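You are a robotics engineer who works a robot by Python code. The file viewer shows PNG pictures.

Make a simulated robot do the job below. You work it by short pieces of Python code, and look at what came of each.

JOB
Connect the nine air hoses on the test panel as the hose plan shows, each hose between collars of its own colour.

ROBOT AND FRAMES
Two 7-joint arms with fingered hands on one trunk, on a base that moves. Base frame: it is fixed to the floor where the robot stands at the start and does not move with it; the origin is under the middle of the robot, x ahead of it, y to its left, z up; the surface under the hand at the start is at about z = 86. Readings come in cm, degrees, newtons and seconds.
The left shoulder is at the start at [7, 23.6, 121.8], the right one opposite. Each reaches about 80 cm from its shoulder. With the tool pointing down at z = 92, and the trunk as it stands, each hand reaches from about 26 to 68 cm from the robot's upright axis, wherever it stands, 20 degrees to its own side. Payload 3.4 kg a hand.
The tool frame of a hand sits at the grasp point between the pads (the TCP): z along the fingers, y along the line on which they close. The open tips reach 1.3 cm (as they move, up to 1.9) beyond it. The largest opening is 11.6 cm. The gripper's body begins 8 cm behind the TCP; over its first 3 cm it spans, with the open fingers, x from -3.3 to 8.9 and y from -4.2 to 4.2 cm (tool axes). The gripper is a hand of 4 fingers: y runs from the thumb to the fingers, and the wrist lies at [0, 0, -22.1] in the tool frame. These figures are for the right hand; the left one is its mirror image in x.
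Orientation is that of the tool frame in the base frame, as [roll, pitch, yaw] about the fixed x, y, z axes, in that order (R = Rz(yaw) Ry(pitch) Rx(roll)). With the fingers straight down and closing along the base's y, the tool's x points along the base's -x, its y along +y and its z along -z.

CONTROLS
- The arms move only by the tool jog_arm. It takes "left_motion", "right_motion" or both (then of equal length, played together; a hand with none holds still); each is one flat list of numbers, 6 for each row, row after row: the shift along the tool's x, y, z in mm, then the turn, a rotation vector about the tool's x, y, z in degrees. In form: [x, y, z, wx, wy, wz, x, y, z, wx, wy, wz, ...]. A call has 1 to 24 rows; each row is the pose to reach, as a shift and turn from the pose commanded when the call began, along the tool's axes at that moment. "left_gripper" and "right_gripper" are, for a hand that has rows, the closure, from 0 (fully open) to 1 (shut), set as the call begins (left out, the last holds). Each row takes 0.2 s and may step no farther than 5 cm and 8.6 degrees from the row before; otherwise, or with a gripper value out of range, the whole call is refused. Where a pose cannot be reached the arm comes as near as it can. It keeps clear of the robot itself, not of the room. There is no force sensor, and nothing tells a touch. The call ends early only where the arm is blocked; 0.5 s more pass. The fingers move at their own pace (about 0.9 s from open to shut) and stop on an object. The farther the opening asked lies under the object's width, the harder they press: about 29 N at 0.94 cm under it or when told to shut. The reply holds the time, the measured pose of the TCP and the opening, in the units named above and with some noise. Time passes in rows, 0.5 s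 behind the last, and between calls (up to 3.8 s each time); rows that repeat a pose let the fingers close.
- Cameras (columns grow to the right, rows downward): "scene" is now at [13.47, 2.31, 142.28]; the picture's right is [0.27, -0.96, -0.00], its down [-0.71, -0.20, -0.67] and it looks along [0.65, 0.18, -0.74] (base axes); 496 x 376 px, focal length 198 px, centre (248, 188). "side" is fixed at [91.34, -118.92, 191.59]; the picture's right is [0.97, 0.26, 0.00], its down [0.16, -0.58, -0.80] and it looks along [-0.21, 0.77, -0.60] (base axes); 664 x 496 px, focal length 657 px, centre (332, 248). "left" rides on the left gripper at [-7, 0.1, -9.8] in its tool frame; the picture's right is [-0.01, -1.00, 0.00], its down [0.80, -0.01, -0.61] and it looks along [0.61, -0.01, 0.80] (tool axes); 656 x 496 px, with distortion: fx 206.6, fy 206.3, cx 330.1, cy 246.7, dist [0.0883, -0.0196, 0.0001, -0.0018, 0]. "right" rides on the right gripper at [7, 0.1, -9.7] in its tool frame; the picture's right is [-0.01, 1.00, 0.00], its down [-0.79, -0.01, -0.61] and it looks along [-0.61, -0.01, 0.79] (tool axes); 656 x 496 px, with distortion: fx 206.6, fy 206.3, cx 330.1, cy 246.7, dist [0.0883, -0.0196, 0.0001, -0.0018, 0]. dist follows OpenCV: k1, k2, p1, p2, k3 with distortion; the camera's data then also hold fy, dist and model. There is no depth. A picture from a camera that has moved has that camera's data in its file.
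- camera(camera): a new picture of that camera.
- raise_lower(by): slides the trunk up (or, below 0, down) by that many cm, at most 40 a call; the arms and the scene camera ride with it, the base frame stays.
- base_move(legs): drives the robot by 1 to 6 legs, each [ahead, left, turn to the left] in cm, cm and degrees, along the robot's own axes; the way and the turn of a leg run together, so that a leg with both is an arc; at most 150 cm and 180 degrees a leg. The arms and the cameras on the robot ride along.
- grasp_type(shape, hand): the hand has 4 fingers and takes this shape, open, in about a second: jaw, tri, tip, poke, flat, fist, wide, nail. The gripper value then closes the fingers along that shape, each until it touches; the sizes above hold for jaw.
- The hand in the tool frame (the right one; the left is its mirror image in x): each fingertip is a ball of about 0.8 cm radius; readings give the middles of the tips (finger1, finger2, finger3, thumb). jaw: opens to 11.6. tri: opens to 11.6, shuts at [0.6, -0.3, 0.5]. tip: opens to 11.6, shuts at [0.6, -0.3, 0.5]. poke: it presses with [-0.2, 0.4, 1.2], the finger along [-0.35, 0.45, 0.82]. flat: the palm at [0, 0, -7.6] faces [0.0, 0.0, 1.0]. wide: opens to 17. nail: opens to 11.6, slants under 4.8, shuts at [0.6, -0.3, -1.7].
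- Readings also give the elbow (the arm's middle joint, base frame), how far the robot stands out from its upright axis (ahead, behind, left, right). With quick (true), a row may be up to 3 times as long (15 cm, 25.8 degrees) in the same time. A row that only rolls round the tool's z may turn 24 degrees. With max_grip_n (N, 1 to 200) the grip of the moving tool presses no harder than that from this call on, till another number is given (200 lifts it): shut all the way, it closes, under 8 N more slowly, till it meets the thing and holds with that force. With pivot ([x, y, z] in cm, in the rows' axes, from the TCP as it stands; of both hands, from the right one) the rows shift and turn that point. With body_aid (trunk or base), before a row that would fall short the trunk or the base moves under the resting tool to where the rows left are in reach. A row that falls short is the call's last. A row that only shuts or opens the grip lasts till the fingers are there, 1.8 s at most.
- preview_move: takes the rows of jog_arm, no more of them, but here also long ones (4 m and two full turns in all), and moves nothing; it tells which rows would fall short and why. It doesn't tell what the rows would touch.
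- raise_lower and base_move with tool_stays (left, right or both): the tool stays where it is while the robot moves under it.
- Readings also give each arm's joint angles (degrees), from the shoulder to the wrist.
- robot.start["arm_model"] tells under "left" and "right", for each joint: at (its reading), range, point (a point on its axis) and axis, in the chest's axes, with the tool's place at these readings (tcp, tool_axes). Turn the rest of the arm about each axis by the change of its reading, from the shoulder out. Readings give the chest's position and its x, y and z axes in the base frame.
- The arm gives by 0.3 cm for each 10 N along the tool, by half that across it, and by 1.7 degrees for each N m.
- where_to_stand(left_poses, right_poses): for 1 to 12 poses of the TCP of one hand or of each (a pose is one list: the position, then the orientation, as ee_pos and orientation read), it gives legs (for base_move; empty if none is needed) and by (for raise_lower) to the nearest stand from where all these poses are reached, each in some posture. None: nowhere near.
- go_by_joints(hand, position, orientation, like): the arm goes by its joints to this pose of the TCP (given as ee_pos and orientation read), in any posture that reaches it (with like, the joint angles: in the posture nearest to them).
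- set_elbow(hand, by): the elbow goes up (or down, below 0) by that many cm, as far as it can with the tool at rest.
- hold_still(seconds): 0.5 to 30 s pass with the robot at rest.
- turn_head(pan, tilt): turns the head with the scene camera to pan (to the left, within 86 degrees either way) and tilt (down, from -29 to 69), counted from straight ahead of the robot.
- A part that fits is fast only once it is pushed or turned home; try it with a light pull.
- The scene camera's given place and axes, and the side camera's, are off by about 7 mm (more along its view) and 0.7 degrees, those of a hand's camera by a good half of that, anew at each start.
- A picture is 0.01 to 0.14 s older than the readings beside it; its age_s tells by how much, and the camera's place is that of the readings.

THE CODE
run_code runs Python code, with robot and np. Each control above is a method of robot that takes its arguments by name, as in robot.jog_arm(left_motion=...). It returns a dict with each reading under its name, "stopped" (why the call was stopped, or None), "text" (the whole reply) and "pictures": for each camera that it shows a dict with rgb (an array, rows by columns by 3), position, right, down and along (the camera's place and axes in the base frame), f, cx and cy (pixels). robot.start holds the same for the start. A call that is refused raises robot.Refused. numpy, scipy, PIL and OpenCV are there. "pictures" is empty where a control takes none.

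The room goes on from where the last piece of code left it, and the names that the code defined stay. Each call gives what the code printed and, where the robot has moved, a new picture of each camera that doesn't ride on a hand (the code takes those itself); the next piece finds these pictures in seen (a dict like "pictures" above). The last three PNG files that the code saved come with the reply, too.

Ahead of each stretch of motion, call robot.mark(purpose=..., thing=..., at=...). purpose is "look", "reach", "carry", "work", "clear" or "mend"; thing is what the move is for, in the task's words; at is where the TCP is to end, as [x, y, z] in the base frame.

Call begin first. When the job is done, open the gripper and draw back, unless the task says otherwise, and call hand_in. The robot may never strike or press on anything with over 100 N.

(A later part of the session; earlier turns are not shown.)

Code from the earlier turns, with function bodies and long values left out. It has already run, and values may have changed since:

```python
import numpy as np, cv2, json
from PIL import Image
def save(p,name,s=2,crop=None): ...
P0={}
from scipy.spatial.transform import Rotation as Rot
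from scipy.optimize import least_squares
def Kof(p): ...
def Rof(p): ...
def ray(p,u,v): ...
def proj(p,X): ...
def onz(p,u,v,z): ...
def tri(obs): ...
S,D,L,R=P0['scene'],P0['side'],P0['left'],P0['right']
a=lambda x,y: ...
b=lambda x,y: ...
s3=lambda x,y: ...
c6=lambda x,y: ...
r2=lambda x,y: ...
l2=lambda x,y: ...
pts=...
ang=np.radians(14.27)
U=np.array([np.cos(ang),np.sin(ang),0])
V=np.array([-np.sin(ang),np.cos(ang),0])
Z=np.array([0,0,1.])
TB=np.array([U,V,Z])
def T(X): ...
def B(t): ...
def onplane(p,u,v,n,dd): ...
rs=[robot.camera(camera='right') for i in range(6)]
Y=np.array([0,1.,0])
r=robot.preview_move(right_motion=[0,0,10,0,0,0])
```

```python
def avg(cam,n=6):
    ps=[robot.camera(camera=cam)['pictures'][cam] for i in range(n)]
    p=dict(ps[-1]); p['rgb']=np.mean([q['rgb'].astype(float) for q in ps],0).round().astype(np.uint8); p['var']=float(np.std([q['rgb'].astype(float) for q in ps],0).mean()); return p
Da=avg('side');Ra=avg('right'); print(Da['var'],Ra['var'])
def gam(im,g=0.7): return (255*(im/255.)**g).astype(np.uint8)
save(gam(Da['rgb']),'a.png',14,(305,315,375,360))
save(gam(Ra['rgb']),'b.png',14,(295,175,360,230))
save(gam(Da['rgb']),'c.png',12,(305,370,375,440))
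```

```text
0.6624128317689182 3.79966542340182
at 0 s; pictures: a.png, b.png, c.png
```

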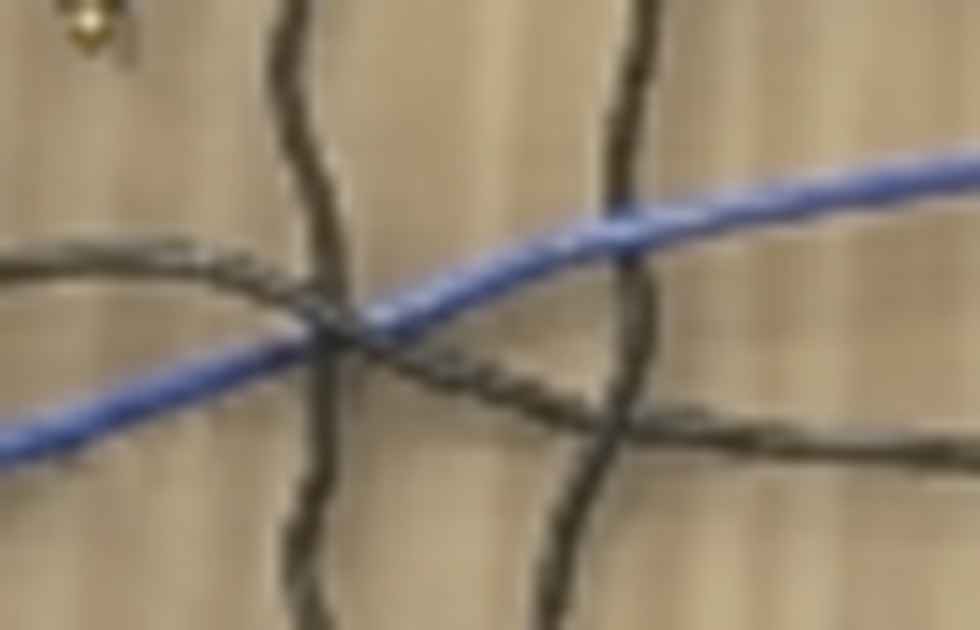

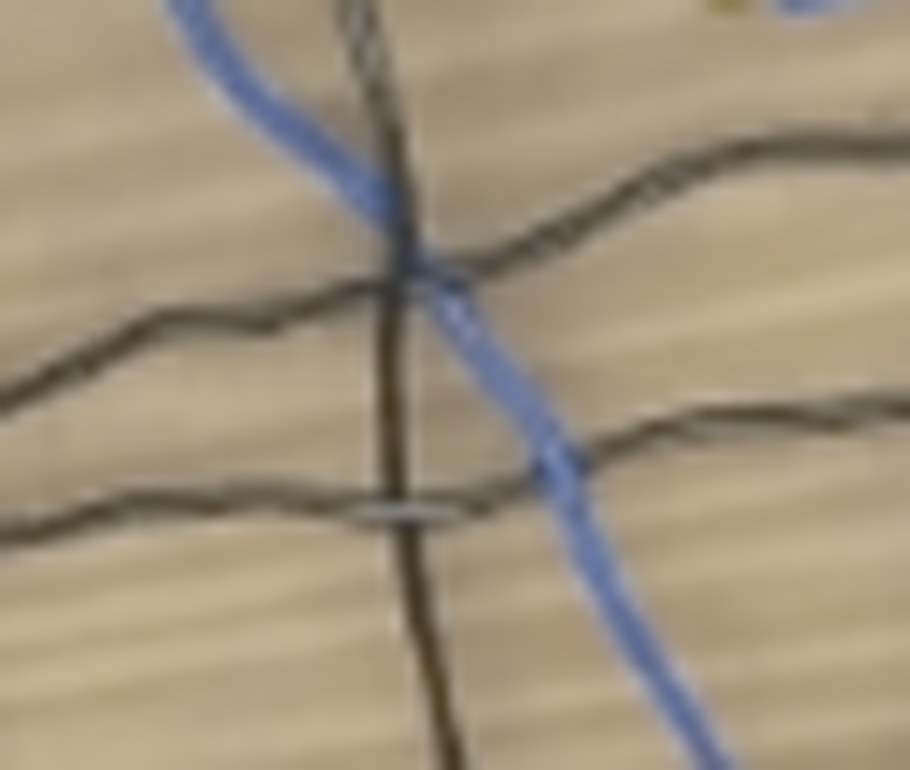

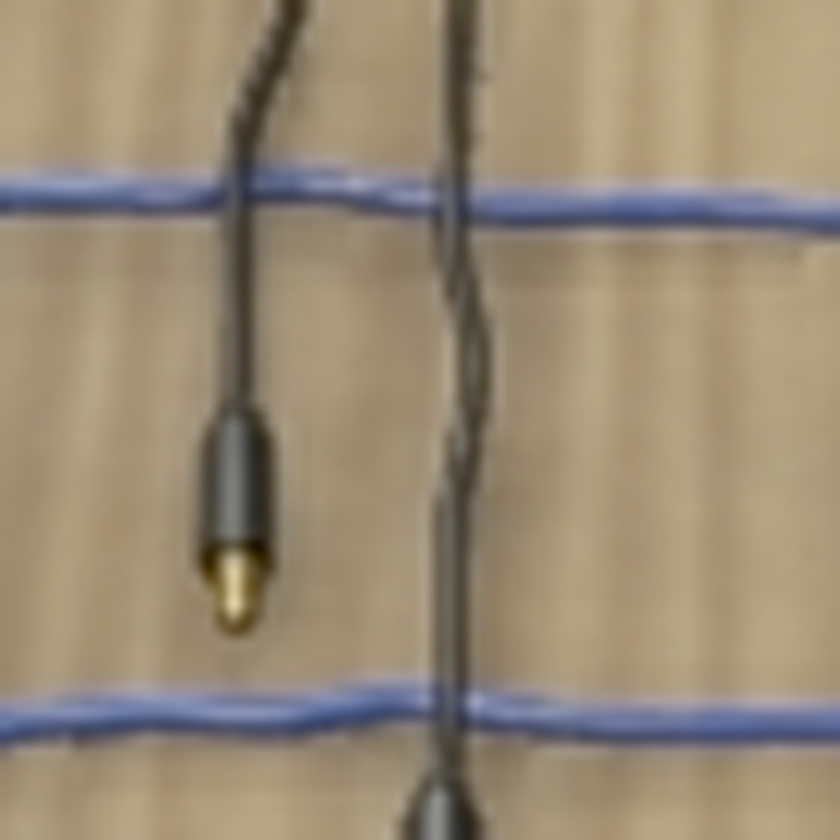

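```python
print('rack',T(onz(L,100,205,0)),T(onz(L,92,105,0)))
AM=robot.start['arm_model']
def fk(h,q):
    m=AM[h]; Rm=np.eye(3); t=np.zeros(3); P=[]
    for i in range(7):
        p=np.array(m['point'][i]); ax=np.array(m['axis'][i]); ax=ax/np.linalg.norm(ax)
        P.append(Rm@p+t)
        Ri=Rot.from_rotvec(ax*np.radians(q[i]-m['at'][i])).as_matrix()
        t=t+Rm@(p-Ri@p); Rm=Rm@Ri
    A=Rot.from_matrix(np.array(m['tool_axes']).T).as_matrix()
    return Rm@np.array(m['tcp'])+t,Rm@A,np.array(P)
def Rz(d): return Rot.from_euler('z',d,degrees=True).as_matrix()
def Rg(yaw,th=20,lean=0,h='right'):
    "tool orientation in base; plug tip points along table yaw (0=+u); fingers tilt th toward the tip; lean about the plug axis"
    f=np.array([np.cos(np.radians(yaw)),np.sin(np.radians(yaw)),0])@TB
    t=np.radians(th); z=f*np.sin(t)-Z*np.cos(t); xf=f*np.cos(t)+Z*np.sin(t)
    x=-xf if h=='right' else xf
    M=np.array([x,np.cross(z,x),z]).T
    return Rot.from_rotvec(f*np.radians(lean)).as_matrix()@M
def ik(h,pos,Rt,stand,q0,wel=0.02):
    "stand=(u,v,heading rel table,chest z)"
    c=B([stand[0],stand[1],stand[3]]); Rc=Rz(stand[2]+np.degrees(ang))
    pc=Rc.T@(pos-c); Rr=Rc.T@Rt; lo,hi=np.array(AM[h]['range']).T
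    def f(q):
        p,Rm,P=fk(h,q); return np.r_[p-pc,20*Rot.from_matrix(Rm@Rr.T).as_rotvec(),wel*0.05*(q-q0)]
    s=least_squares(f,np.clip(q0,lo+1,hi-1),bounds=(lo,hi)); p,Rm,P=fk(h,s.x)
    return s.x,np.linalg.norm(s.fun[:6]),T(P@Rc.T+c)
q=np.array(robot.start['right_joint angles'])
tg=[('pickA',[57.4,5,86.2],90),('BOLTk',[63,42,91.5],0),('HATCHk',[63,42,101],0),('pick2',[56,-10,86.2],-90),('V4k',[62.7,7,92.5],0),('V1k',[62.7,19.4,92.5],0),('air',[63,26.8,109.3],0),('JAWk',[63,-13,91.5],0)]
for stand in [(15,22,0,137),(14,22,20,137),(15,20,10,141)]:
    print(stand); qq=q.copy()
    for n,p,y in tg:
        qq,e,P=ik('right',B(p),Rg(y),stand,qq); print(' ',n,qq.round(0),round(e,2),'el',P[3].round(0),'wr',P[5].round(0))
```

```text
rack [ 14.69 185.49   0.  ] [ 63.71 137.93   0.  ]
(15, 22, 0, 137)
  pickA [  70.   42. -119.   84.  -82.   33.   35.] 0.0 el [ 42. -18. 128.] wr [ 57.  -3. 107.]
  BOLTk [  53.  -23.  -90.   40. -145.   61.  165.] 3.34 el [ 41.  12. 122.] wr [ 54.  38. 113.]
  HATCHk [  65.  -23.  -90.   49. -134.   74.  167.] 1.71 el [ 44.  12. 127.] wr [ 55.  40. 122.]
  pick2 [   2.   20.   -3.   88. -164.   89.  172.] 6.97 el [ 26. -11. 111.] wr [ 56. -11. 108.]
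  V4k [  15.   24.  -39.   99. -164.   80.  130.] 0.0 el [ 31. -11. 113.] wr [ 55.   7. 113.]
  V1k [  31.   12.  -60.   86. -164.   81.  147.] 0.0 el [ 37.  -5. 114.] wr [ 55.  19. 113.]
  air [  45.   -2.  -56.   91. -159.  106.  149.] 0.0 el [ 42.   2. 119.] wr [ 55.  27. 130.]
  JAWk [  15.   56.  -38.   95. -136.   58.  119.] 0.0 el [ 28. -23. 121.] wr [ 55. -13. 112.]
(14, 22, 20, 137)
  pickA [  76.   67. -134.   99.  -86.   20.   42.] 0.0 el [ 48. -17. 132.] wr [ 57.  -3. 107.]
  BOLTk [ 54.  -4. -83.  53.  35. -73.  -5.] 0.0 el [ 48.  14. 121.] wr [ 55.  42. 112.]
  HATCHk [ 61.   2. -79.  70.  39. -87.  -4.] 0.0 el [ 51.  12. 124.] wr [ 55.  42. 122.]
  pick2 [ 34.  73. -84. 101.  48. -66.  65.] 0.0 el [ 43. -20. 128.] wr [ 56.  -2. 107.]
  V4k [ 49.  69. -90. 115.  35. -59.  -5.] 0.0 el [ 46. -18. 129.] wr [ 55.   7. 113.]
  V1k [ 52.  46. -89. 105.  35. -72.   1.] 0.0 el [ 50.  -9. 124.] wr [ 55.  19. 113.]
  air [ 68.  37. -78. 112.  53. -95.   1.] 0.0 el [ 54.  -4. 129.] wr [ 55.  27. 130.]
  JAWk [ 48.  92. -99. 105.  47. -29. -27.] 0.0 el [ 39. -23. 136.] wr [ 55. -13. 112.]
(15, 20, 10, 141)
  pickA [  66.   48. -124.   85.  -85.   23.   41.] 0.0 el [ 46. -17. 131.] wr [ 57.  -3. 107.]
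  BOLTk [  51.  -23.  -90.   29. -144.   57.  168.] 2.41 el [ 42.  14. 126.] wr [ 54.  39. 113.]
  HATCHk [  62.  -23.  -90.   37. -135.   72.  169.] 0.03 el [ 44.  15. 130.] wr [ 55.  42. 122.]
  pick2 [  46.   14.  -16.    2. -164.   68.  172.] 10.87 el [ 47.  -4. 124.] wr [ 68.  -8. 102.]
  V4k [  13.   37.  -45.  100. -161.   72.  145.] 0.0 el [ 35. -15. 119.] wr [ 55.   7. 113.]
  V1k [  28.   21.  -62.   87. -164.   77.  157.] 0.0 el [ 41.  -7. 118.] wr [ 55.  19. 113.]
  air [  42.    9.  -57.   96. -158.  103.  158.] 0.0 el [ 45.  -1. 122.] wr [ 55.  27. 130.]
  JAWk [  18.   71.  -59.   97. -137.   41.  141.] 0.0 el [ 35. -26. 131.] wr [ 55. -13. 112.]
at 0 s; pictures: none, as the robot has not moved
```

```python
def quad(a,b,c,d,n=14):
    s=np.linspace(0,1,n)[:,None,None];t=np.linspace(0,1,n)[None,:,None]
    a,b,c,d=map(np.array,(a,b,c,d)); return ((1-s)*((1-t)*a+t*b)+s*((1-t)*d+t*c)).reshape(-1,3)
SIGN=np.vstack([quad([47.1,20.3,111.8],[38.1,-20.5,111.8],[24,-17.6,85.5],[33,23.2,85.5],30),
  quad([46,13,104],[49.5,13,85.5],[35,15,85.5],[35,15,85.5]),quad([37,-13,104],[43.5,-14,85.5],[27,-11,85.5],[27,-11,85.5])])
PANEL=np.vstack([quad([70.3,51,114.5],[70.3,-21.8,114.5],[70.3,-21.8,85.5],[70.3,51,85.5],50),quad([71.5,51,114.5],[71.5,-21.8,114.5],[71.5,-21.8,85.5],[71.5,51,85.5],50),
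  quad([65.8,30,113],[65.8,20,113],[65.8,20,106],[65.8,30,106]),quad([65.5,26,104],[65.5,4,104],[65.5,4,89],[65.5,26,89]),
  quad([65.8,3,103],[65.8,-16,103],[65.8,-16,89],[65.8,3,89]),quad([65.8,46,103],[65.8,27,103],[65.8,27,89],[65.8,46,89])])
from scipy.spatial import cKDTree
KS,KP=cKDTree(SIGN),cKDTree(PANEL)
def armclear(P):
    pts=np.vstack([np.linspace(P[1],P[3],8),np.linspace(P[3],P[5],10)]); rad=np.r_[np.linspace(6,7,8),np.linspace(7,5,10)]
    return (KS.query(pts)[0]-rad).min(),(KP.query(pts)[0]-rad).min()
def best(h,pos,Rt,stand,seeds):
    c=B([stand[0],stand[1],stand[3]]); Rc=Rz(stand[2]+np.degrees(ang))
    pc=Rc.T@(pos-c); Rr=Rc.T@Rt; lo,hi=np.array(AM[h]['range']).T; mid=(lo+hi)/2; half=(hi-lo)/2
    def f(q):
        p,Rm,P=fk(h,q); cs,cp=armclear(T(P@Rc.T+c))
        return np.r_[5*(p-pc),100*Rot.from_matrix(Rm@Rr.T).as_rotvec(),1.0*((q-mid)/half)**2,0.1*max(0,10-cs),0.1*max(0,5-cp)]
    out=[]
    for s0 in seeds:
        s=least_squares(f,np.clip(s0,lo+1,hi-1),bounds=(lo,hi),max_nfev=60); p,Rm,P=fk(h,s.x); P=T(P@Rc.T+c)
        out.append((s.cost,s.x,np.linalg.norm(s.fun[:6])/5,P,armclear(P)))
    return min(out,key=lambda o:o[0])
import time
t0=time.time()
for stand in [(12,22,20,137),(12,24,25,141),(10,20,15,140)]:
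    print(stand)
    for n,p,y in tg:
        c,qq,e,P,cl=best('right',B(p),Rg(y),stand,[np.array([50,50,-90,90,35,-60,-y*1.0])]); print(' ',n,qq.round(0),round(e,2),'el',P[3].round(0),'wr',P[5].round(0),np.round(cl,1))
print(time.time()-t0)
```

```text
(12, 22, 20, 137)
  pickA [  40.   70.  -88.   95.   87.  -34. -143.] 0.0 el [ 42. -19. 128.] wr [ 57.  -3. 107.] [5.  4.3]
  BOLTk [  67.   -6. -107.   47.   60.  -62.   -1.] 0.0 el [ 47.  16. 126.] wr [ 55.  42. 112.] [4.5 8.3]
  HATCHk [ 72.   2. -94.  66.  55. -78.  -0.] 0.0 el [ 50.  13. 128.] wr [ 55.  42. 122.] [ 9.1 10.8]
  pick2 [ 40.  72. -89.  98.  51. -65.  63.] 0.0 el [ 42. -19. 128.] wr [ 56.  -2. 107.] [4.3 5.6]
  V4k [ 42.  67. -81. 111.  37. -60. -10.] 0.0 el [ 43. -17. 127.] wr [ 55.   7. 113.] [5.  8.9]
  V1k [ 51.  45. -86. 101.  37. -71.  -3.] 0.0 el [ 48.  -8. 124.] wr [ 55.  19. 113.] [3.2 5.7]
  air [ 82.  37. -93. 108.  61. -85.   3.] 0.0 el [ 53.  -3. 133.] wr [ 55.  27. 130.] [15.1 15. ]
  JAWk [  9.  90. -57. 102.  52. -29. -33.] 0.0 el [ 38. -23. 135.] wr [ 55. -13. 112.] [7.3 8.9]
(12, 24, 25, 141)
  pickA [  19.   71.  -71.   88.   93.  -29. -154.] 0.0 el [ 43. -15. 131.] wr [ 57.  -3. 107.] [5.5 4.3]
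  BOLTk [  62.    4. -105.   54.   52.  -61.    4.] 0.0 el [ 49.  16. 128.] wr [ 55.  42. 112.] [6.1 7.9]
  HATCHk [ 63.  13. -89.  74.  46. -79.   2.] 0.0 el [ 52.  13. 129.] wr [ 55.  42. 122.] [ 9.7 10.6]
  pick2 [ 26.  73. -81.  91.  50. -56.  64.] 0.0 el [ 43. -15. 132.] wr [ 56.  -2. 107.] [5.3 5.6]
  V4k [ 26.  71. -71. 108.  32. -52.  -8.] 0.0 el [ 44. -15. 131.] wr [ 55.   7. 113.] [5.4 8.9]
  V1k [ 39.  52. -80. 101.  31. -65.  -2.] 0.0 el [ 48.  -7. 126.] wr [ 55.  19. 113.] [3.2 5.7]
  air [ 69.  48. -87. 114.  52. -85.   3.] 0.0 el [ 53.  -3. 134.] wr [ 55.  27. 130.] [15.3 15. ]
  JAWk [  4.  90. -64.  94.  46. -17. -23.] 0.0 el [ 41. -19. 139.] wr [ 55. -13. 112.] [8.5 8.9]
(10, 20, 15, 140)
  pickA [  49.   55.  -96.   80.   92.  -35. -148.] 0.0 el [ 41. -18. 128.] wr [ 57.  -3. 107.] [4.4 4.3]
  BOLTk [ 56. -23. -90.  18.  45. -53. -19.] 2.26 el [ 38.  17. 127.] wr [ 54.  39. 113.] [ 4.9 10. ]
  HATCHk [ 63. -20. -79.  31.  41. -71. -19.] 0.01 el [ 41.  16. 129.] wr [ 55.  42. 122.] [ 9.4 11.6]
  pick2 [  52.   56. -102.   83.   55.  -63.   61.] 0.0 el [ 41. -18. 129.] wr [ 56.  -2. 107.] [4.1 5.6]
  V4k [ 52.  52. -91.  96.  39. -57. -12.] 0.0 el [ 42. -16. 128.] wr [ 55.   7. 113.] [4.8 8.9]
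  V1k [ 56.  30. -93.  84.  40. -64.  -6.] 0.0 el [ 46.  -7. 126.] wr [ 55.  19. 113.] [3.  5.7]
  air [ 76.  24. -91.  92.  57. -82.  -4.] 0.0 el [ 49.  -3. 134.] wr [ 55.  27. 130.] [14.9 15. ]
  JAWk [ 33.  74. -75.  91.  53. -36. -40.] 0.0 el [ 35. -24. 132.] wr [ 55. -13. 112.] [6.1 8.9]
1.8928859233856201
at 0 s; pictures: none, as the robot has not moved
```

```python
ST={}
def upd(r):
    for k,v in r.items():
        if k not in('pictures','text'): ST[k]=v
    if r.get('stopped'): print('STOPPED:',r['stopped'])
    return r
upd(robot.start)
def pose(h='right'): return np.array(ST[h+'_ee_pos'],float),Rot.from_euler('xyz',ST[h+'_orientation'],degrees=True).as_matrix()
def eul(M): return Rot.from_matrix(M).as_euler('xyz',degrees=True).tolist()
def stand():
    x,y,hd=ST['robot x, y, heading']; t=T([x,y,0]); return (t[0],t[1],hd-np.degrees(ang),ST['chest position'][2])
def leg_to(u,v,hd):
    x,y,h0=ST['robot x, y, heading']; d=(Rz(-h0)@(B([u,v,0])-[x,y,0]))[:2]; dh=hd+np.degrees(ang)-h0; t=np.radians(dh)
    if abs(t)>1e-4:
        Vm=np.array([[np.sin(t),-(1-np.cos(t))],[1-np.cos(t),np.sin(t)]])/t; d=np.linalg.solve(Vm,d)
    return [float(d[0]),float(d[1]),float(dh)]
def show(h='right'):
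    p,M=pose(h); print('t',ST['time_s'],h,'tcp(T)',T(p),'w',ST[h+'_width'],'q',np.round(ST[h+'_joint angles']),'el',T(ST[h+'_elbow']).round(0),'stand',np.round(stand(),1))
def mark(pu,th,t): robot.mark(purpose=pu,thing=th,at=[round(float(x),1) for x in B(t)])
S1=(12,22,20,140)
c,qq,e,P,cl=best('right',B([56,3,126]),Rg(90),S1,[np.array([50,50,-90,90,60,-60,-120.])]); print(qq,e,P[3])
mark('reach','black hose',[56,3,126])
upd(robot.raise_lower(by=18)); show()
rel=Rz(-20-np.degrees(ang))@(B([56,3,126])-B([12,22,0])); Rrel=Rz(-20-np.degrees(ang))@Rg(90)
r=upd(robot.go_by_joints(hand='right',position=rel.tolist(),orientation=eul(Rrel),like=qq.tolist())); show(); print(r['text'])
```

```text
[  61.44  103.4   -51.11  126.81  115.65  -80.59 -134.42] 0.0016914605998475242 [ 33.05 -24.37 143.57]
t 2.8 right tcp(T) [ 40.56 -24.7  151.18] w 11.6 q [ 138.   23. -102.   66.  -52.  115.  136.] el [ 16. -37. 159.] stand [  0.1   0.1 -14.2 139.7]
t 7.9 right tcp(T) [ 25.66 -40.48 125.81] w 11.61 q [  60.  105.  -49.  127.  117.  -80. -135.] el [ -9. -50. 144.] stand [  0.1   0.1 -14.2 139.7]
time_s: 7.9
left_ee_pos: [35.25, 21.34, 150.63]
left_orientation: [180.0, 0.0, 179.9]
left_width: 11.6
left_shape: jaw
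left_fingertips: [[-1.95, 6.63, 0.46], [1.87, 6.57, 0.48], [1.89, -6.65, 0.51], [-1.99, -6.59, 0.51]]
left_joint angles: [-6.7, 143.7, 44.2, 94.3, -31.4, 105.3, -51.2]
left_elbow: [11.77, 38.13, 162.52]
right_ee_pos: [34.85, -32.91, 125.81]
right_orientation: [179.9, 20.0, -109.9]
right_width: 11.61
right_shape: jaw
right_fingertips: [[1.93, 6.61, 0.5], [-1.86, 6.66, 0.5], [-2.01, -6.64, 0.46], [1.83, -6.56, 0.47]]
right_joint angles: [60.3, 104.6, -49.4, 127.3, 116.8, -80.5, -134.8]
right_elbow: [3.78, -50.58, 144.04]
trunk travel left (down, up): [-90.5, 3.5]
robot x, y, heading: [0.05, 0.15, 0.1]
stands out: [44.8, 26.3, 45.9, 57.5]
chest position: [0.13, -0.07, 139.7]
chest axes: [[1.0, 0.0, -0.0014], [0.0, 1.0, 0.0007], [0.0014, -0.0007, 1.0]]
head pan, tilt: [15.5, 47.6]
at 8 s; pictures: scene, side
```

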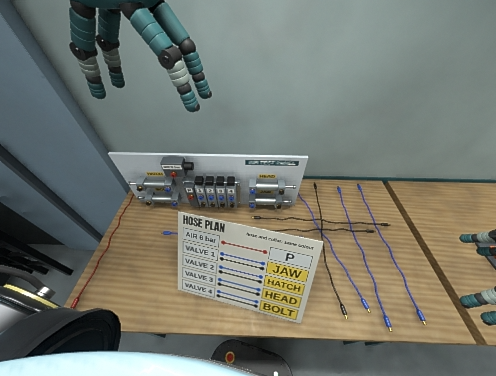

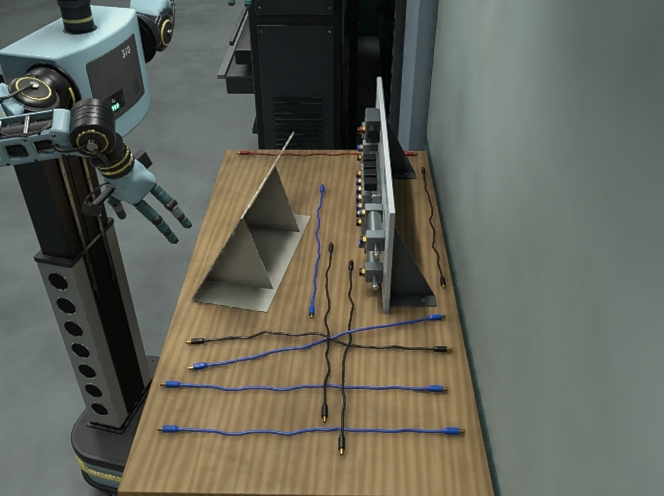

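```python
S2=seen['scene']; R2=avg('right',3)
lg=leg_to(12,22,20); print(lg)
r=upd(robot.base_move(legs=[lg])); show()
upd(robot.turn_head(pan=-32,tilt=55))
r=upd(robot.grasp_type(shape='tri',hand='right')); print(r['text'])
R3=avg('right',3); save(R3,'right.png',2); S3=avg('scene',3); save(S3,'scene.png',3)
```

```text
[13.20602165825114, 21.55070413199957, 34.169999999999995]
t 10.9 right tcp(T) [ 55.85   3.59 126.05] w 11.61 q [  60.  105.  -49.  127.  117.  -80. -135.] el [ 33. -24. 144.] stand [ 11.6  21.7  20.8 139.6]
time_s: 13.3
left_ee_pos: [22.25, 61.72, 150.7]
left_orientation: [-180.0, -0.1, -144.7]
left_width: 11.6
left_shape: jaw
left_fingertips: [[-1.95, 6.63, 0.46], [1.87, 6.57, 0.48], [1.89, -6.65, 0.51], [-1.99, -6.59, 0.51]]
left_joint angles: [-6.7, 143.7, 44.2, 94.3, -31.4, 105.4, -51.1]
left_elbow: [-6.43, 61.97, 162.58]
right_ee_pos: [53.31, 17.4, 126.01]
right_orientation: [179.8, 20.0, -74.6]
right_width: 11.61
right_shape: tri
right_fingertips: [[1.93, 6.61, 0.5], [-1.86, 6.66, 0.5], [-2.01, -6.64, 0.46], [1.83, -6.56, 0.47]]
right_joint angles: [60.3, 104.7, -49.4, 127.4, 116.9, -80.5, -134.8]
right_elbow: [38.08, -15.18, 143.95]
trunk travel left (down, up): [-90.3, 3.7]
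robot x, y, heading: [5.86, 23.86, 35.2]
stands out: [44.7, 26.3, 45.8, 57.5]
chest position: [5.99, 24.1, 139.59]
chest axes: [[0.8166, 0.5772, -0.0014], [-0.5772, 0.8166, 0.0007], [0.0015, 0.0002, 1.0]]
head pan, tilt: [-32.0, 55.1]
at 13 s; pictures: scene, side, right.png, scene.png
```

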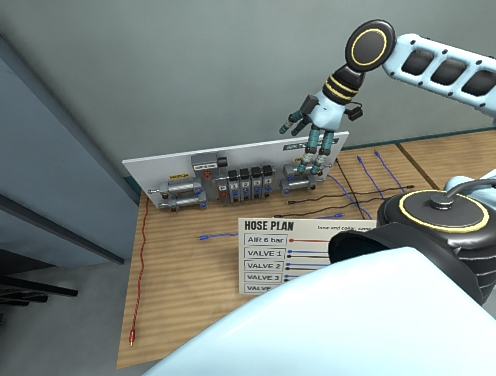

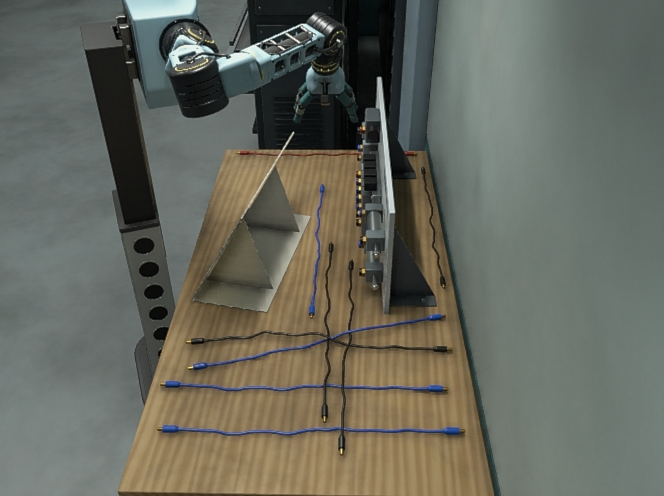

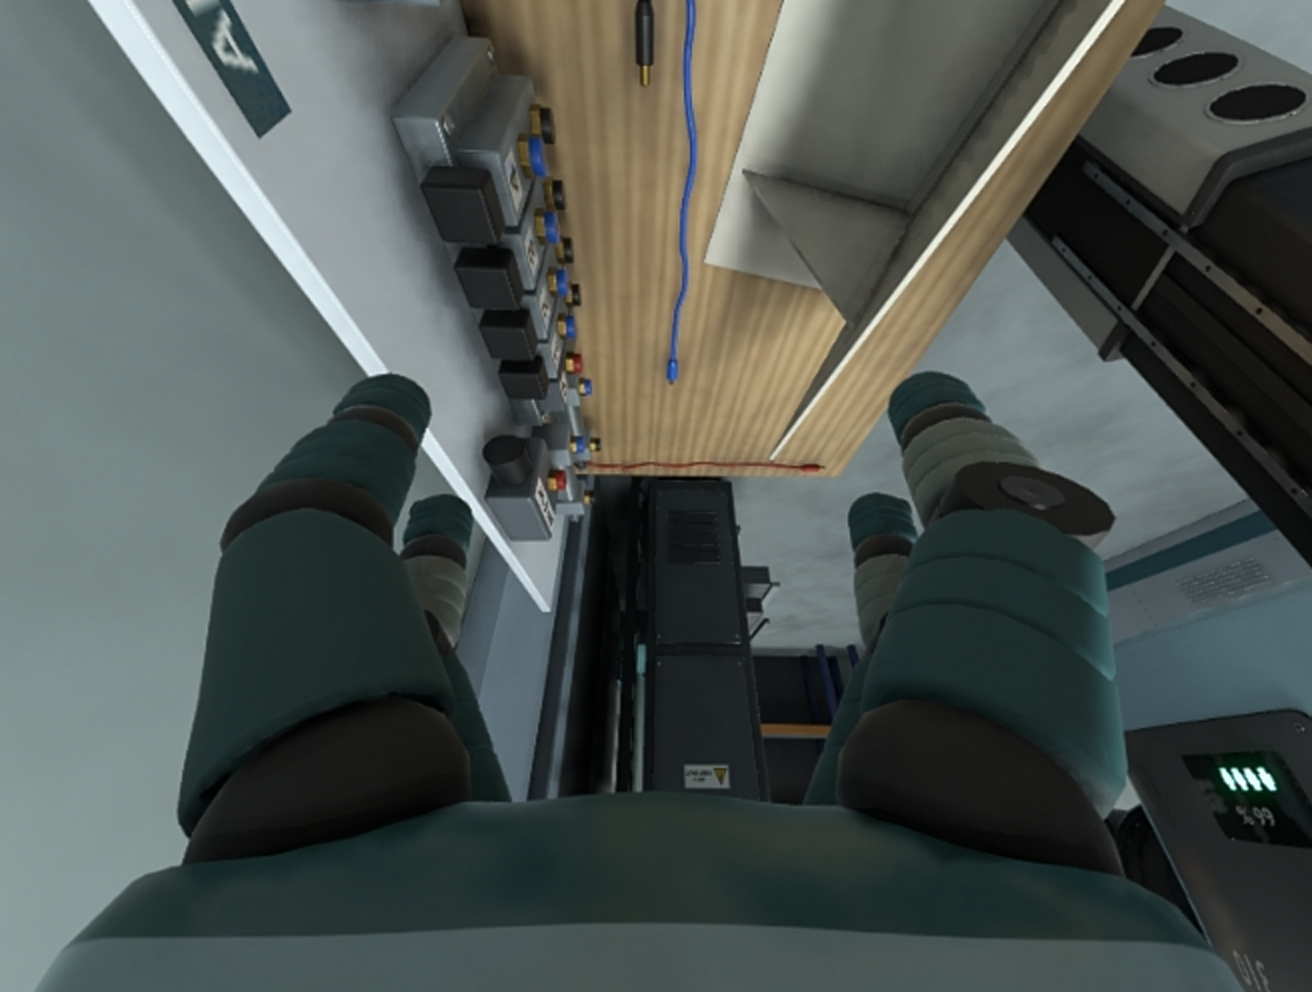

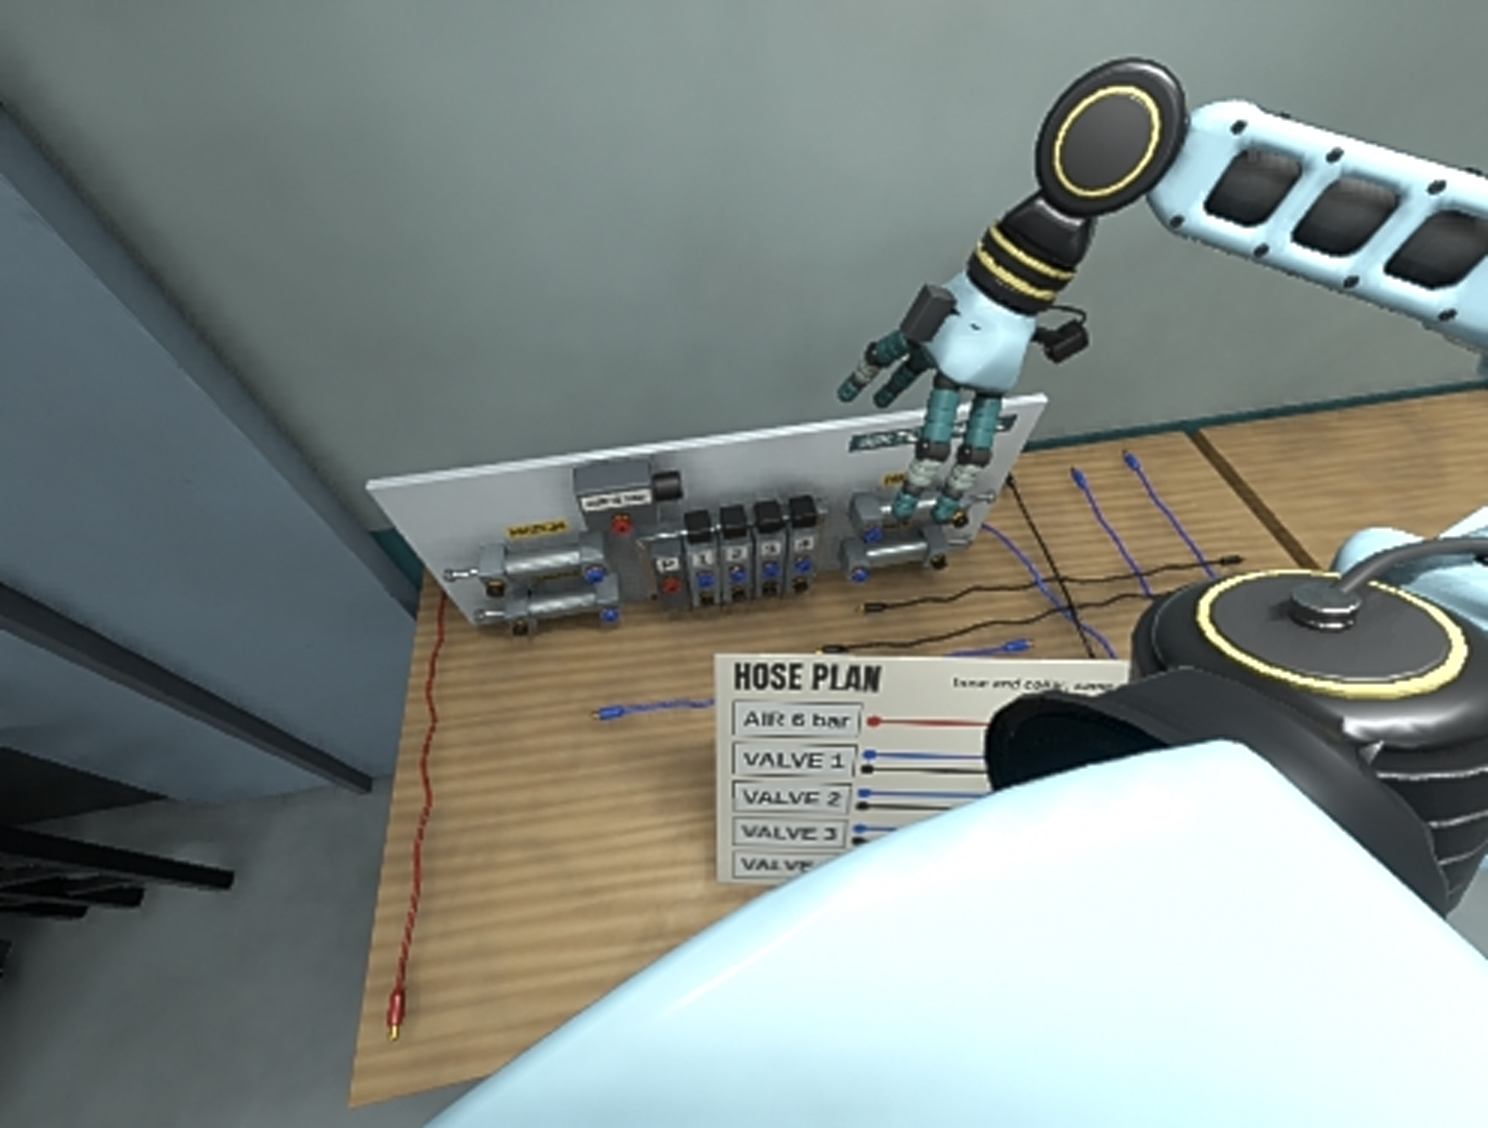

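```python
from scipy.spatial.transform import Slerp
from scipy.interpolate import PchipInterpolator
def plan(wps,h='right',vmax=3.5,wmax=7.5,ease=True,start=None):
    "wps: list of (pos base, R); smooth path -> list of poses, one per row"
    p0,M0=start if start is not None else pose(h)
    Ps=np.array([p0]+[w[0] for w in wps]); Rs=Rot.from_matrix(np.array([M0]+[w[1] for w in wps]))
    seg=[max(np.linalg.norm(Ps[i+1]-Ps[i])/vmax,np.degrees((Rs[i].inv()*Rs[i+1]).magnitude())/wmax,1e-3) for i in range(len(wps))]
    s=np.r_[0,np.cumsum(seg)]; sl=Slerp(s,Rs)
    ip=PchipInterpolator(s,T(Ps)) if len(wps)>1 else (lambda x:T(Ps[0])+np.outer(x/s[-1],T(Ps[1]-Ps[0])))
    n=max(1,int(np.ceil(s[-1]+(1.5 if ease and s[-1]>1 else 0))))
    while True:
        w=np.ones(n)
        if ease and n>=3: w[0]=0.55; w[-1]=0.4
        if ease and n>=6: w[1]=0.9; w[-2]=0.8
        x=np.minimum(np.cumsum(w)/w.sum()*s[-1],s[-1]); pp=ip(x)@TB; rr=sl(x)
        dp=np.linalg.norm(np.diff(np.vstack([p0,pp]),axis=0),axis=1).max()
        al=Rot.concatenate([Rs[0],rr]); dr=np.degrees((al[:-1].inv()*al[1:]).magnitude()).max()
        if dp<4.8 and dr<8.3: break
        n+=1
    return list(zip(pp,rr.as_matrix()))
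def rows_of(poses,p0,M0):
    out=[]
    for p,M in poses: out+=list(10*M0.T@(p-p0))+list(np.degrees(Rot.from_matrix(M0.T@M).as_rotvec()))
    return [float(x) for x in out]
def run(poses,h='right',g=None,start=None,**kw):
    p0,M0=start if start is not None else pose(h)
    for i in range(0,len(poses),24):
        ch=poses[i:i+24]; a={h+'_motion':rows_of(ch,p0,M0)}
        if g is not None: a[h+'_gripper']=float(g)
        r=upd(robot.jog_arm(**a,**kw))
        if r.get('stopped'): print(r['text'][:400]); break
        p0,M0=ch[-1]
    return r
def go(wps,h='right',g=None,vmax=3.5,wmax=7.5,check=True,**kw):
    "wps: list of (table pos of TCP, R)"
    ps=plan([(B(p),M) for p,M in wps],h,vmax,wmax)
    if check:
        k=int(np.ceil(len(ps)/24)); pv=robot.preview_move(**{h+'_motion':rows_of(ps[::-1][::k][::-1],*pose(h))})
        if 'every row is in reach' not in pv['text']: print('NOT MOVED',pv['text']); return None
    return run(ps,h,g,**kw)
def gw(w): return float(np.clip(1-w/11.6,0,1))
LOG=[]
def look(h='right',n=4):
    p=avg(h,n); p['tcp'],p['Rt']=pose(h); p['w']=ST[h+'_width']; p['tips']=ST[h+'_fingertips']; p['h']=h; LOG.append(p); return p
R3['tcp'],R3['Rt']=pose(); LOG.append(R3)
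mark('reach','black hose',[57,4,100])
r=go([([56.5,4,100],Rg(90))],g=gw(3.4)); show(); print(ST['right_fingertips'])
R4=look(); save(R4,'right.png',2); S4=avg('scene',3); save(S4,'scene.png',5,(180,110,380,260)); save(avg('side',1),'side.png',5,(260,120,420,290))
```

```text
t 15.7 right tcp(T) [ 56.6    4.14 100.1 ] w 3.37 q [  38.   89.  -74.  116.   89.  -43. -138.] el [ 39. -22. 138.] stand [ 11.6  21.7  20.8 139.6]
[[1.93, 2.47, 0.34], [-1.88, 2.51, 0.42], [-1.9, -2.45, 0.53], [1.93, -2.56, 0.53]]
at 16 s; pictures: scene, side, right.png, scene.png, side.png
```

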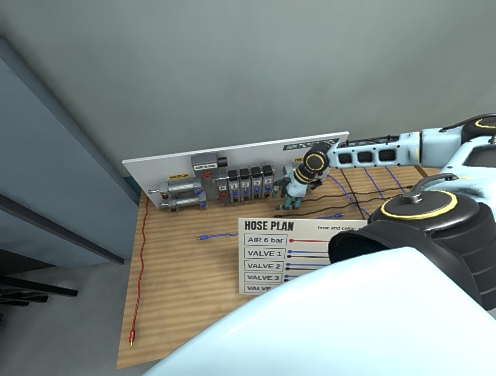

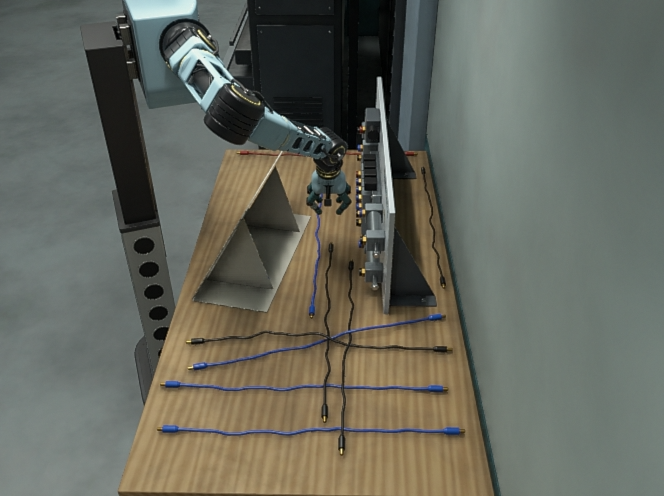

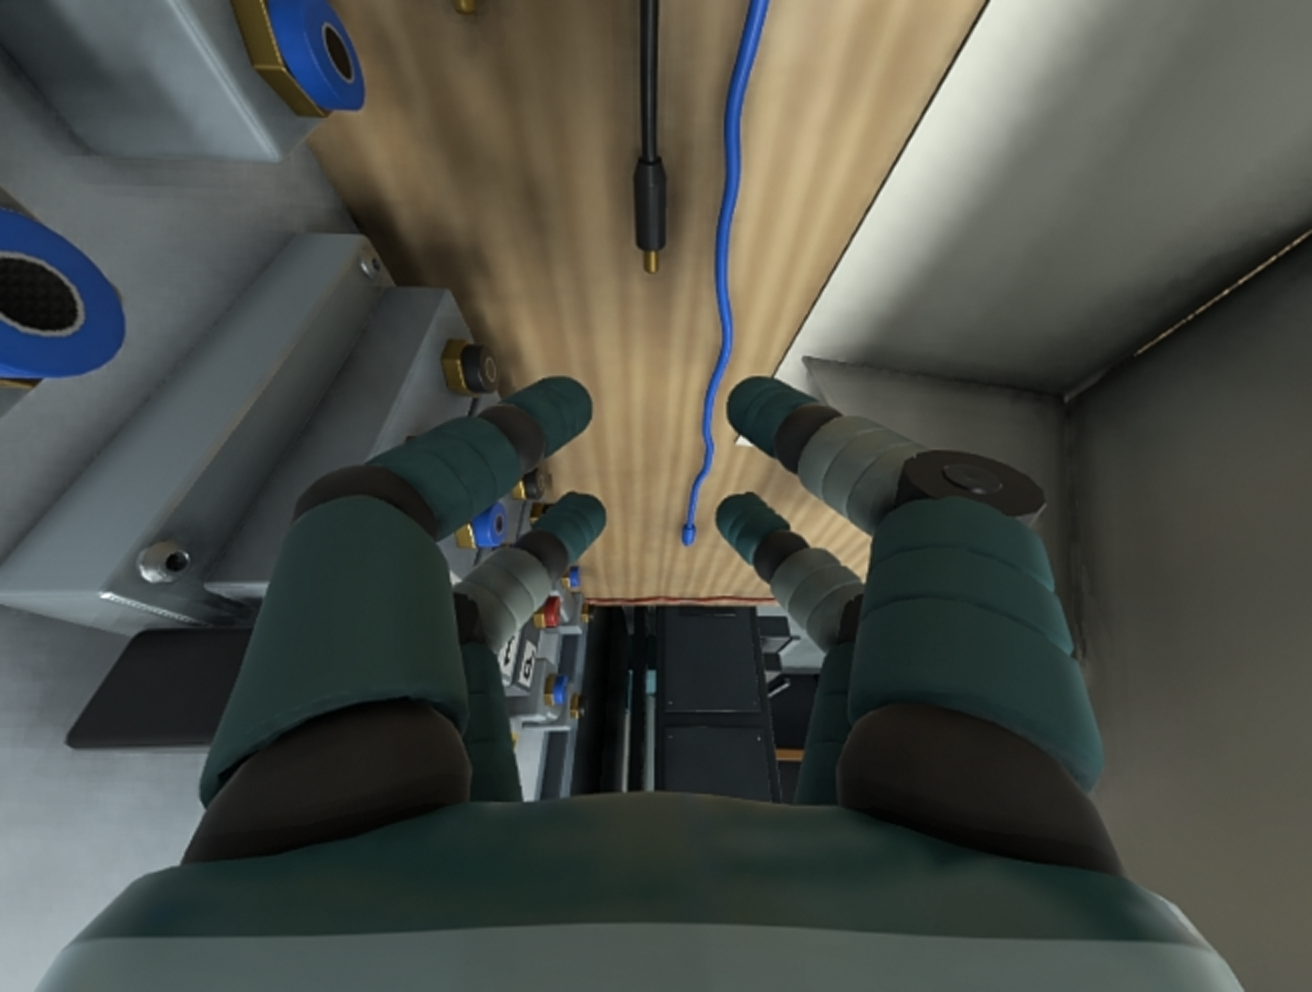

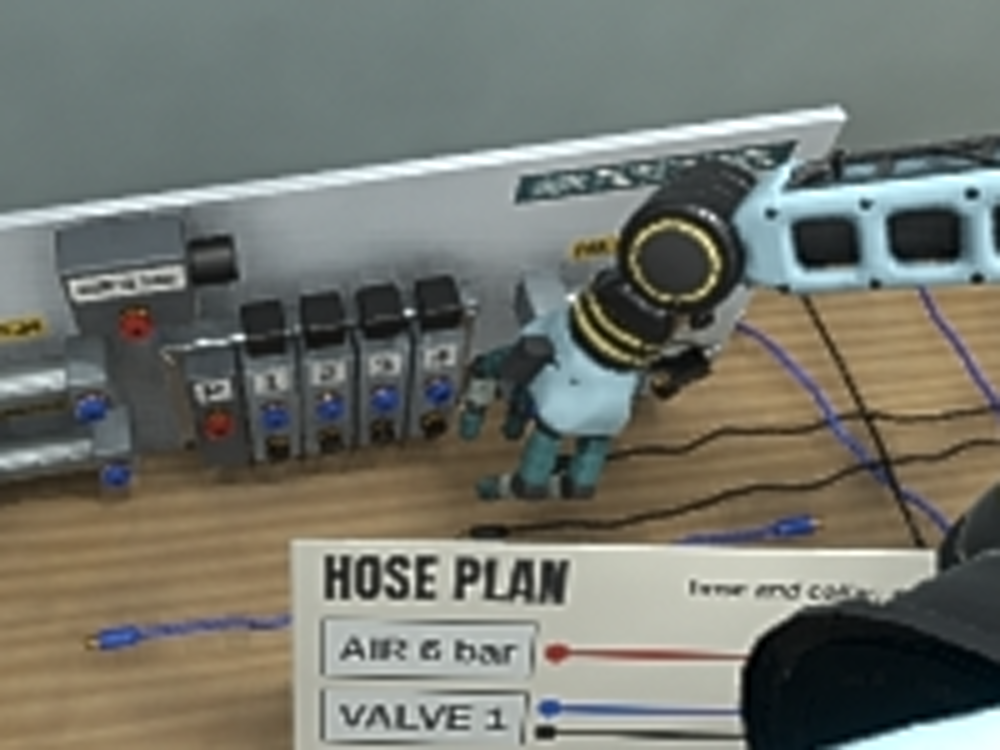

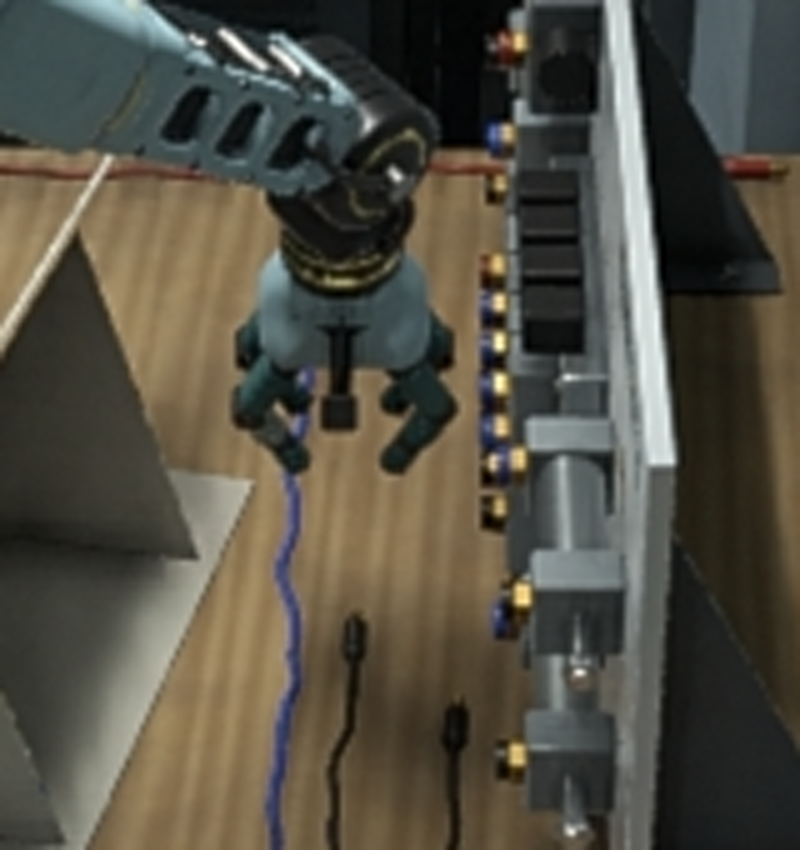

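```python
def circ3(p,X,r,img,s,x0,y0,col=(255,255,0)):
    o=np.array(p['position']); d=X-o; L_=np.linalg.norm(d); d/=L_; e1=np.cross(d,[0.3,0.2,1]); e1/=np.linalg.norm(e1); e2=np.cross(d,e1)
    t=np.linspace(0,2*np.pi,40)[:,None]; rr=r*L_/np.sqrt(L_*L_-r*r)
    uv=proj(p,X+rr*(np.cos(t)*e1+np.sin(t)*e2)); poly(img,uv,s,x0,y0,col)
def poly(img,uv,s,x0,y0,col=(255,255,0)):
    q=((np.atleast_2d(uv)-[x0,y0]+0.5)*s-0.5)*16
    cv2.polylines(img,[q.round().astype(np.int32)],False,col,1,cv2.LINE_AA,4)
def crop(p,box,s,g=0.75):
    x0,y0,x1,y1=[int(v) for v in box]; im=np.pad(p['rgb'],((200,200),(200,200),(0,0)))[y0+200:y1+200,x0+200:x1+200]
    return cv2.resize(gam(im,g),None,fx=s,fy=s,interpolation=cv2.INTER_CUBIC)
im=crop(R4,(240,60,420,290),6)
for t in R4['tips']: circ3(R4,R4['tcp']+R4['Rt']@np.array(t),0.8,im,6,240,60)
Image.fromarray(im).save('a.png')
print('cam in tool',R4['Rt'].T@(R4['position']-R4['tcp']),R4['Rt'].T@Rof(R4))
Image.fromarray(crop(R3,(240,0,400,200),6)).save('b.png')
for n,o in dict(tip=[(R3,645/2,86/2),(R4,651/2,273/2)],blueA=[(R3,672/2,384/2),(R4,688/2,545/2)],signc=[(R3,706/2,263/2),(R4,735/2,441/2)],gus=[(R3,744/2,170/2),(R4,803/2,357/2)]).items():
    X,e=tri(o); print(n,T(X),e)
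```

```text
cam in tool [ 6.99  0.02 -9.68] [[-0.01 -0.79 -0.61]
 [ 1.   -0.01 -0.01]
 [ 0.   -0.61  0.79]]
tip [56.92  5.58 87.15] [0.18, 0.18]
blueA [53.72 35.78 87.16] [0.19, 0.19]
signc [50.58 19.73 85.67] [0.31, 0.31]
gus [47.92 11.24 86.21] [0.2, 0.2]
at 16 s; pictures: a.png, b.png
```

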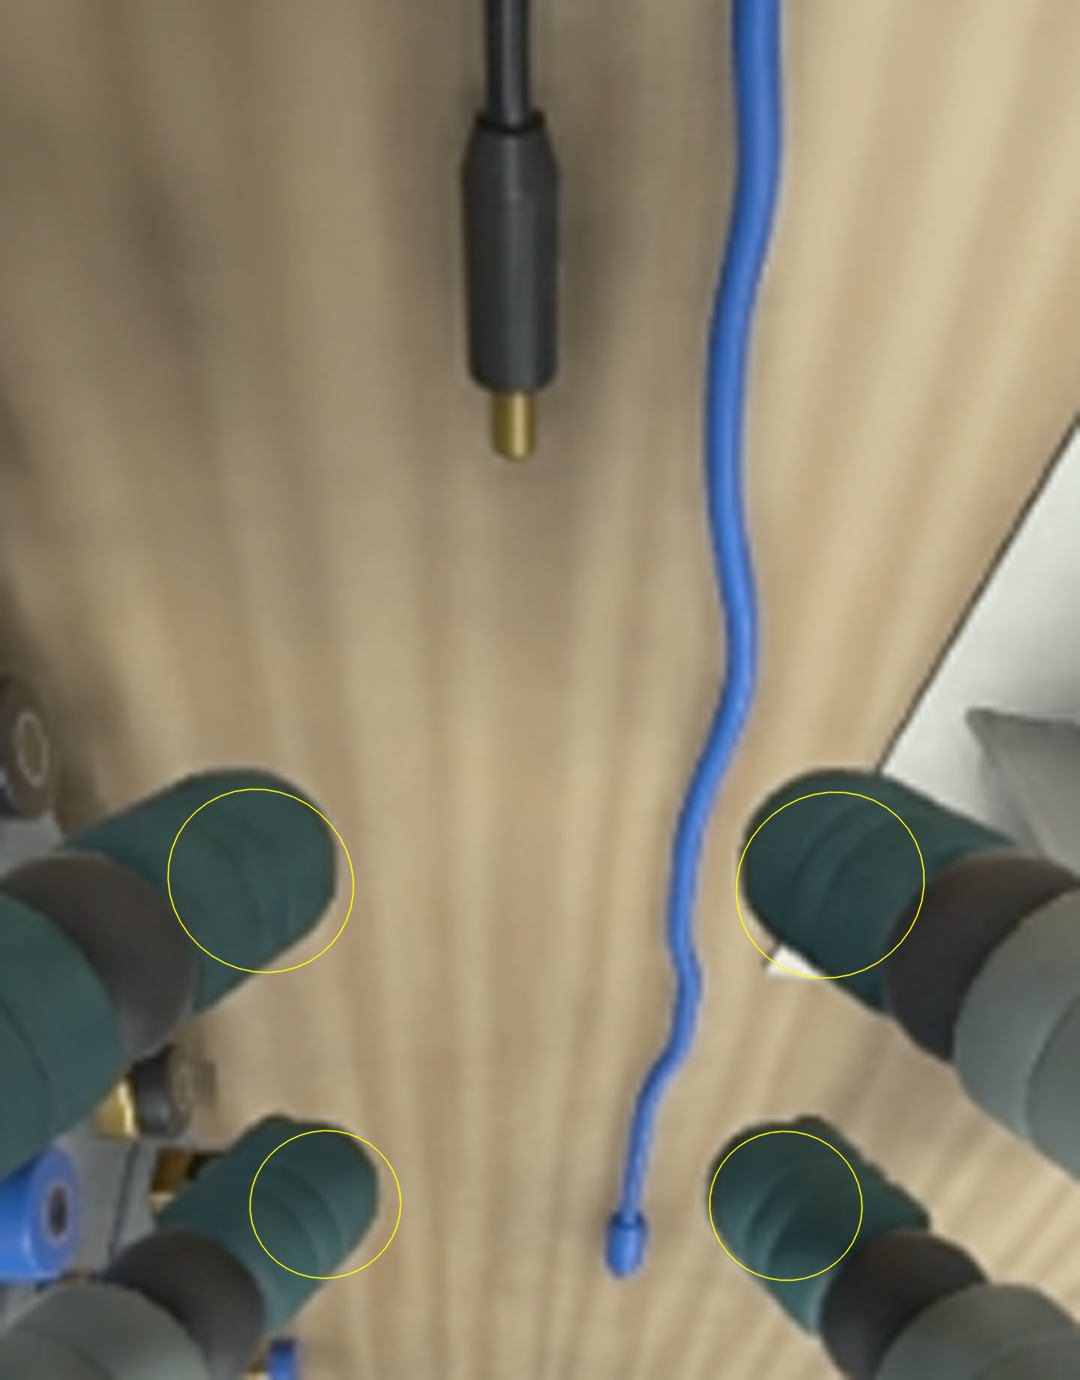

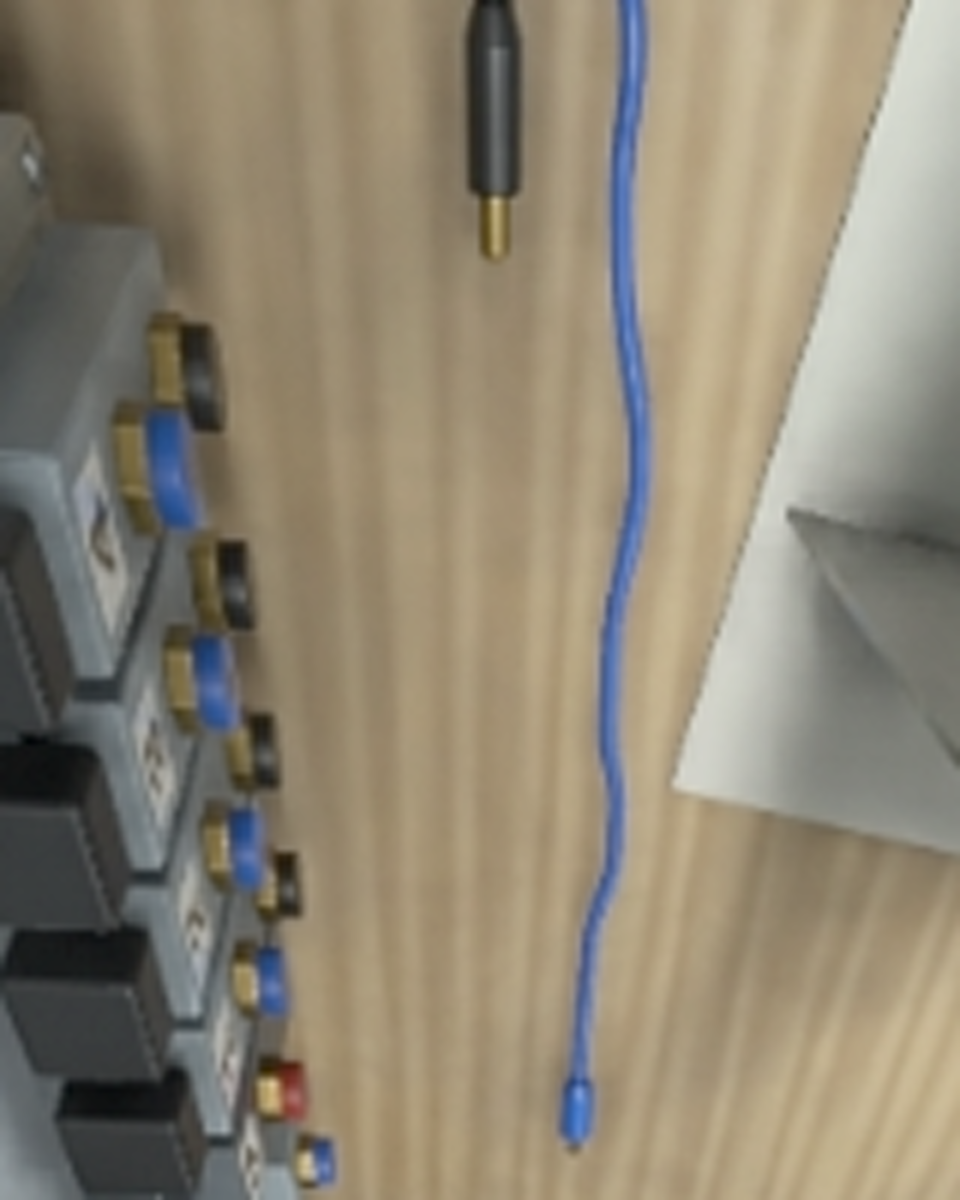

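```python
save(R2,'a.png',2); save(S2,'b.png',3)
Image.fromarray(crop(R4,(0,0,330,380),4)).save('c.png')
```

```text
at 16 s; pictures: a.png, b.png, c.png
```

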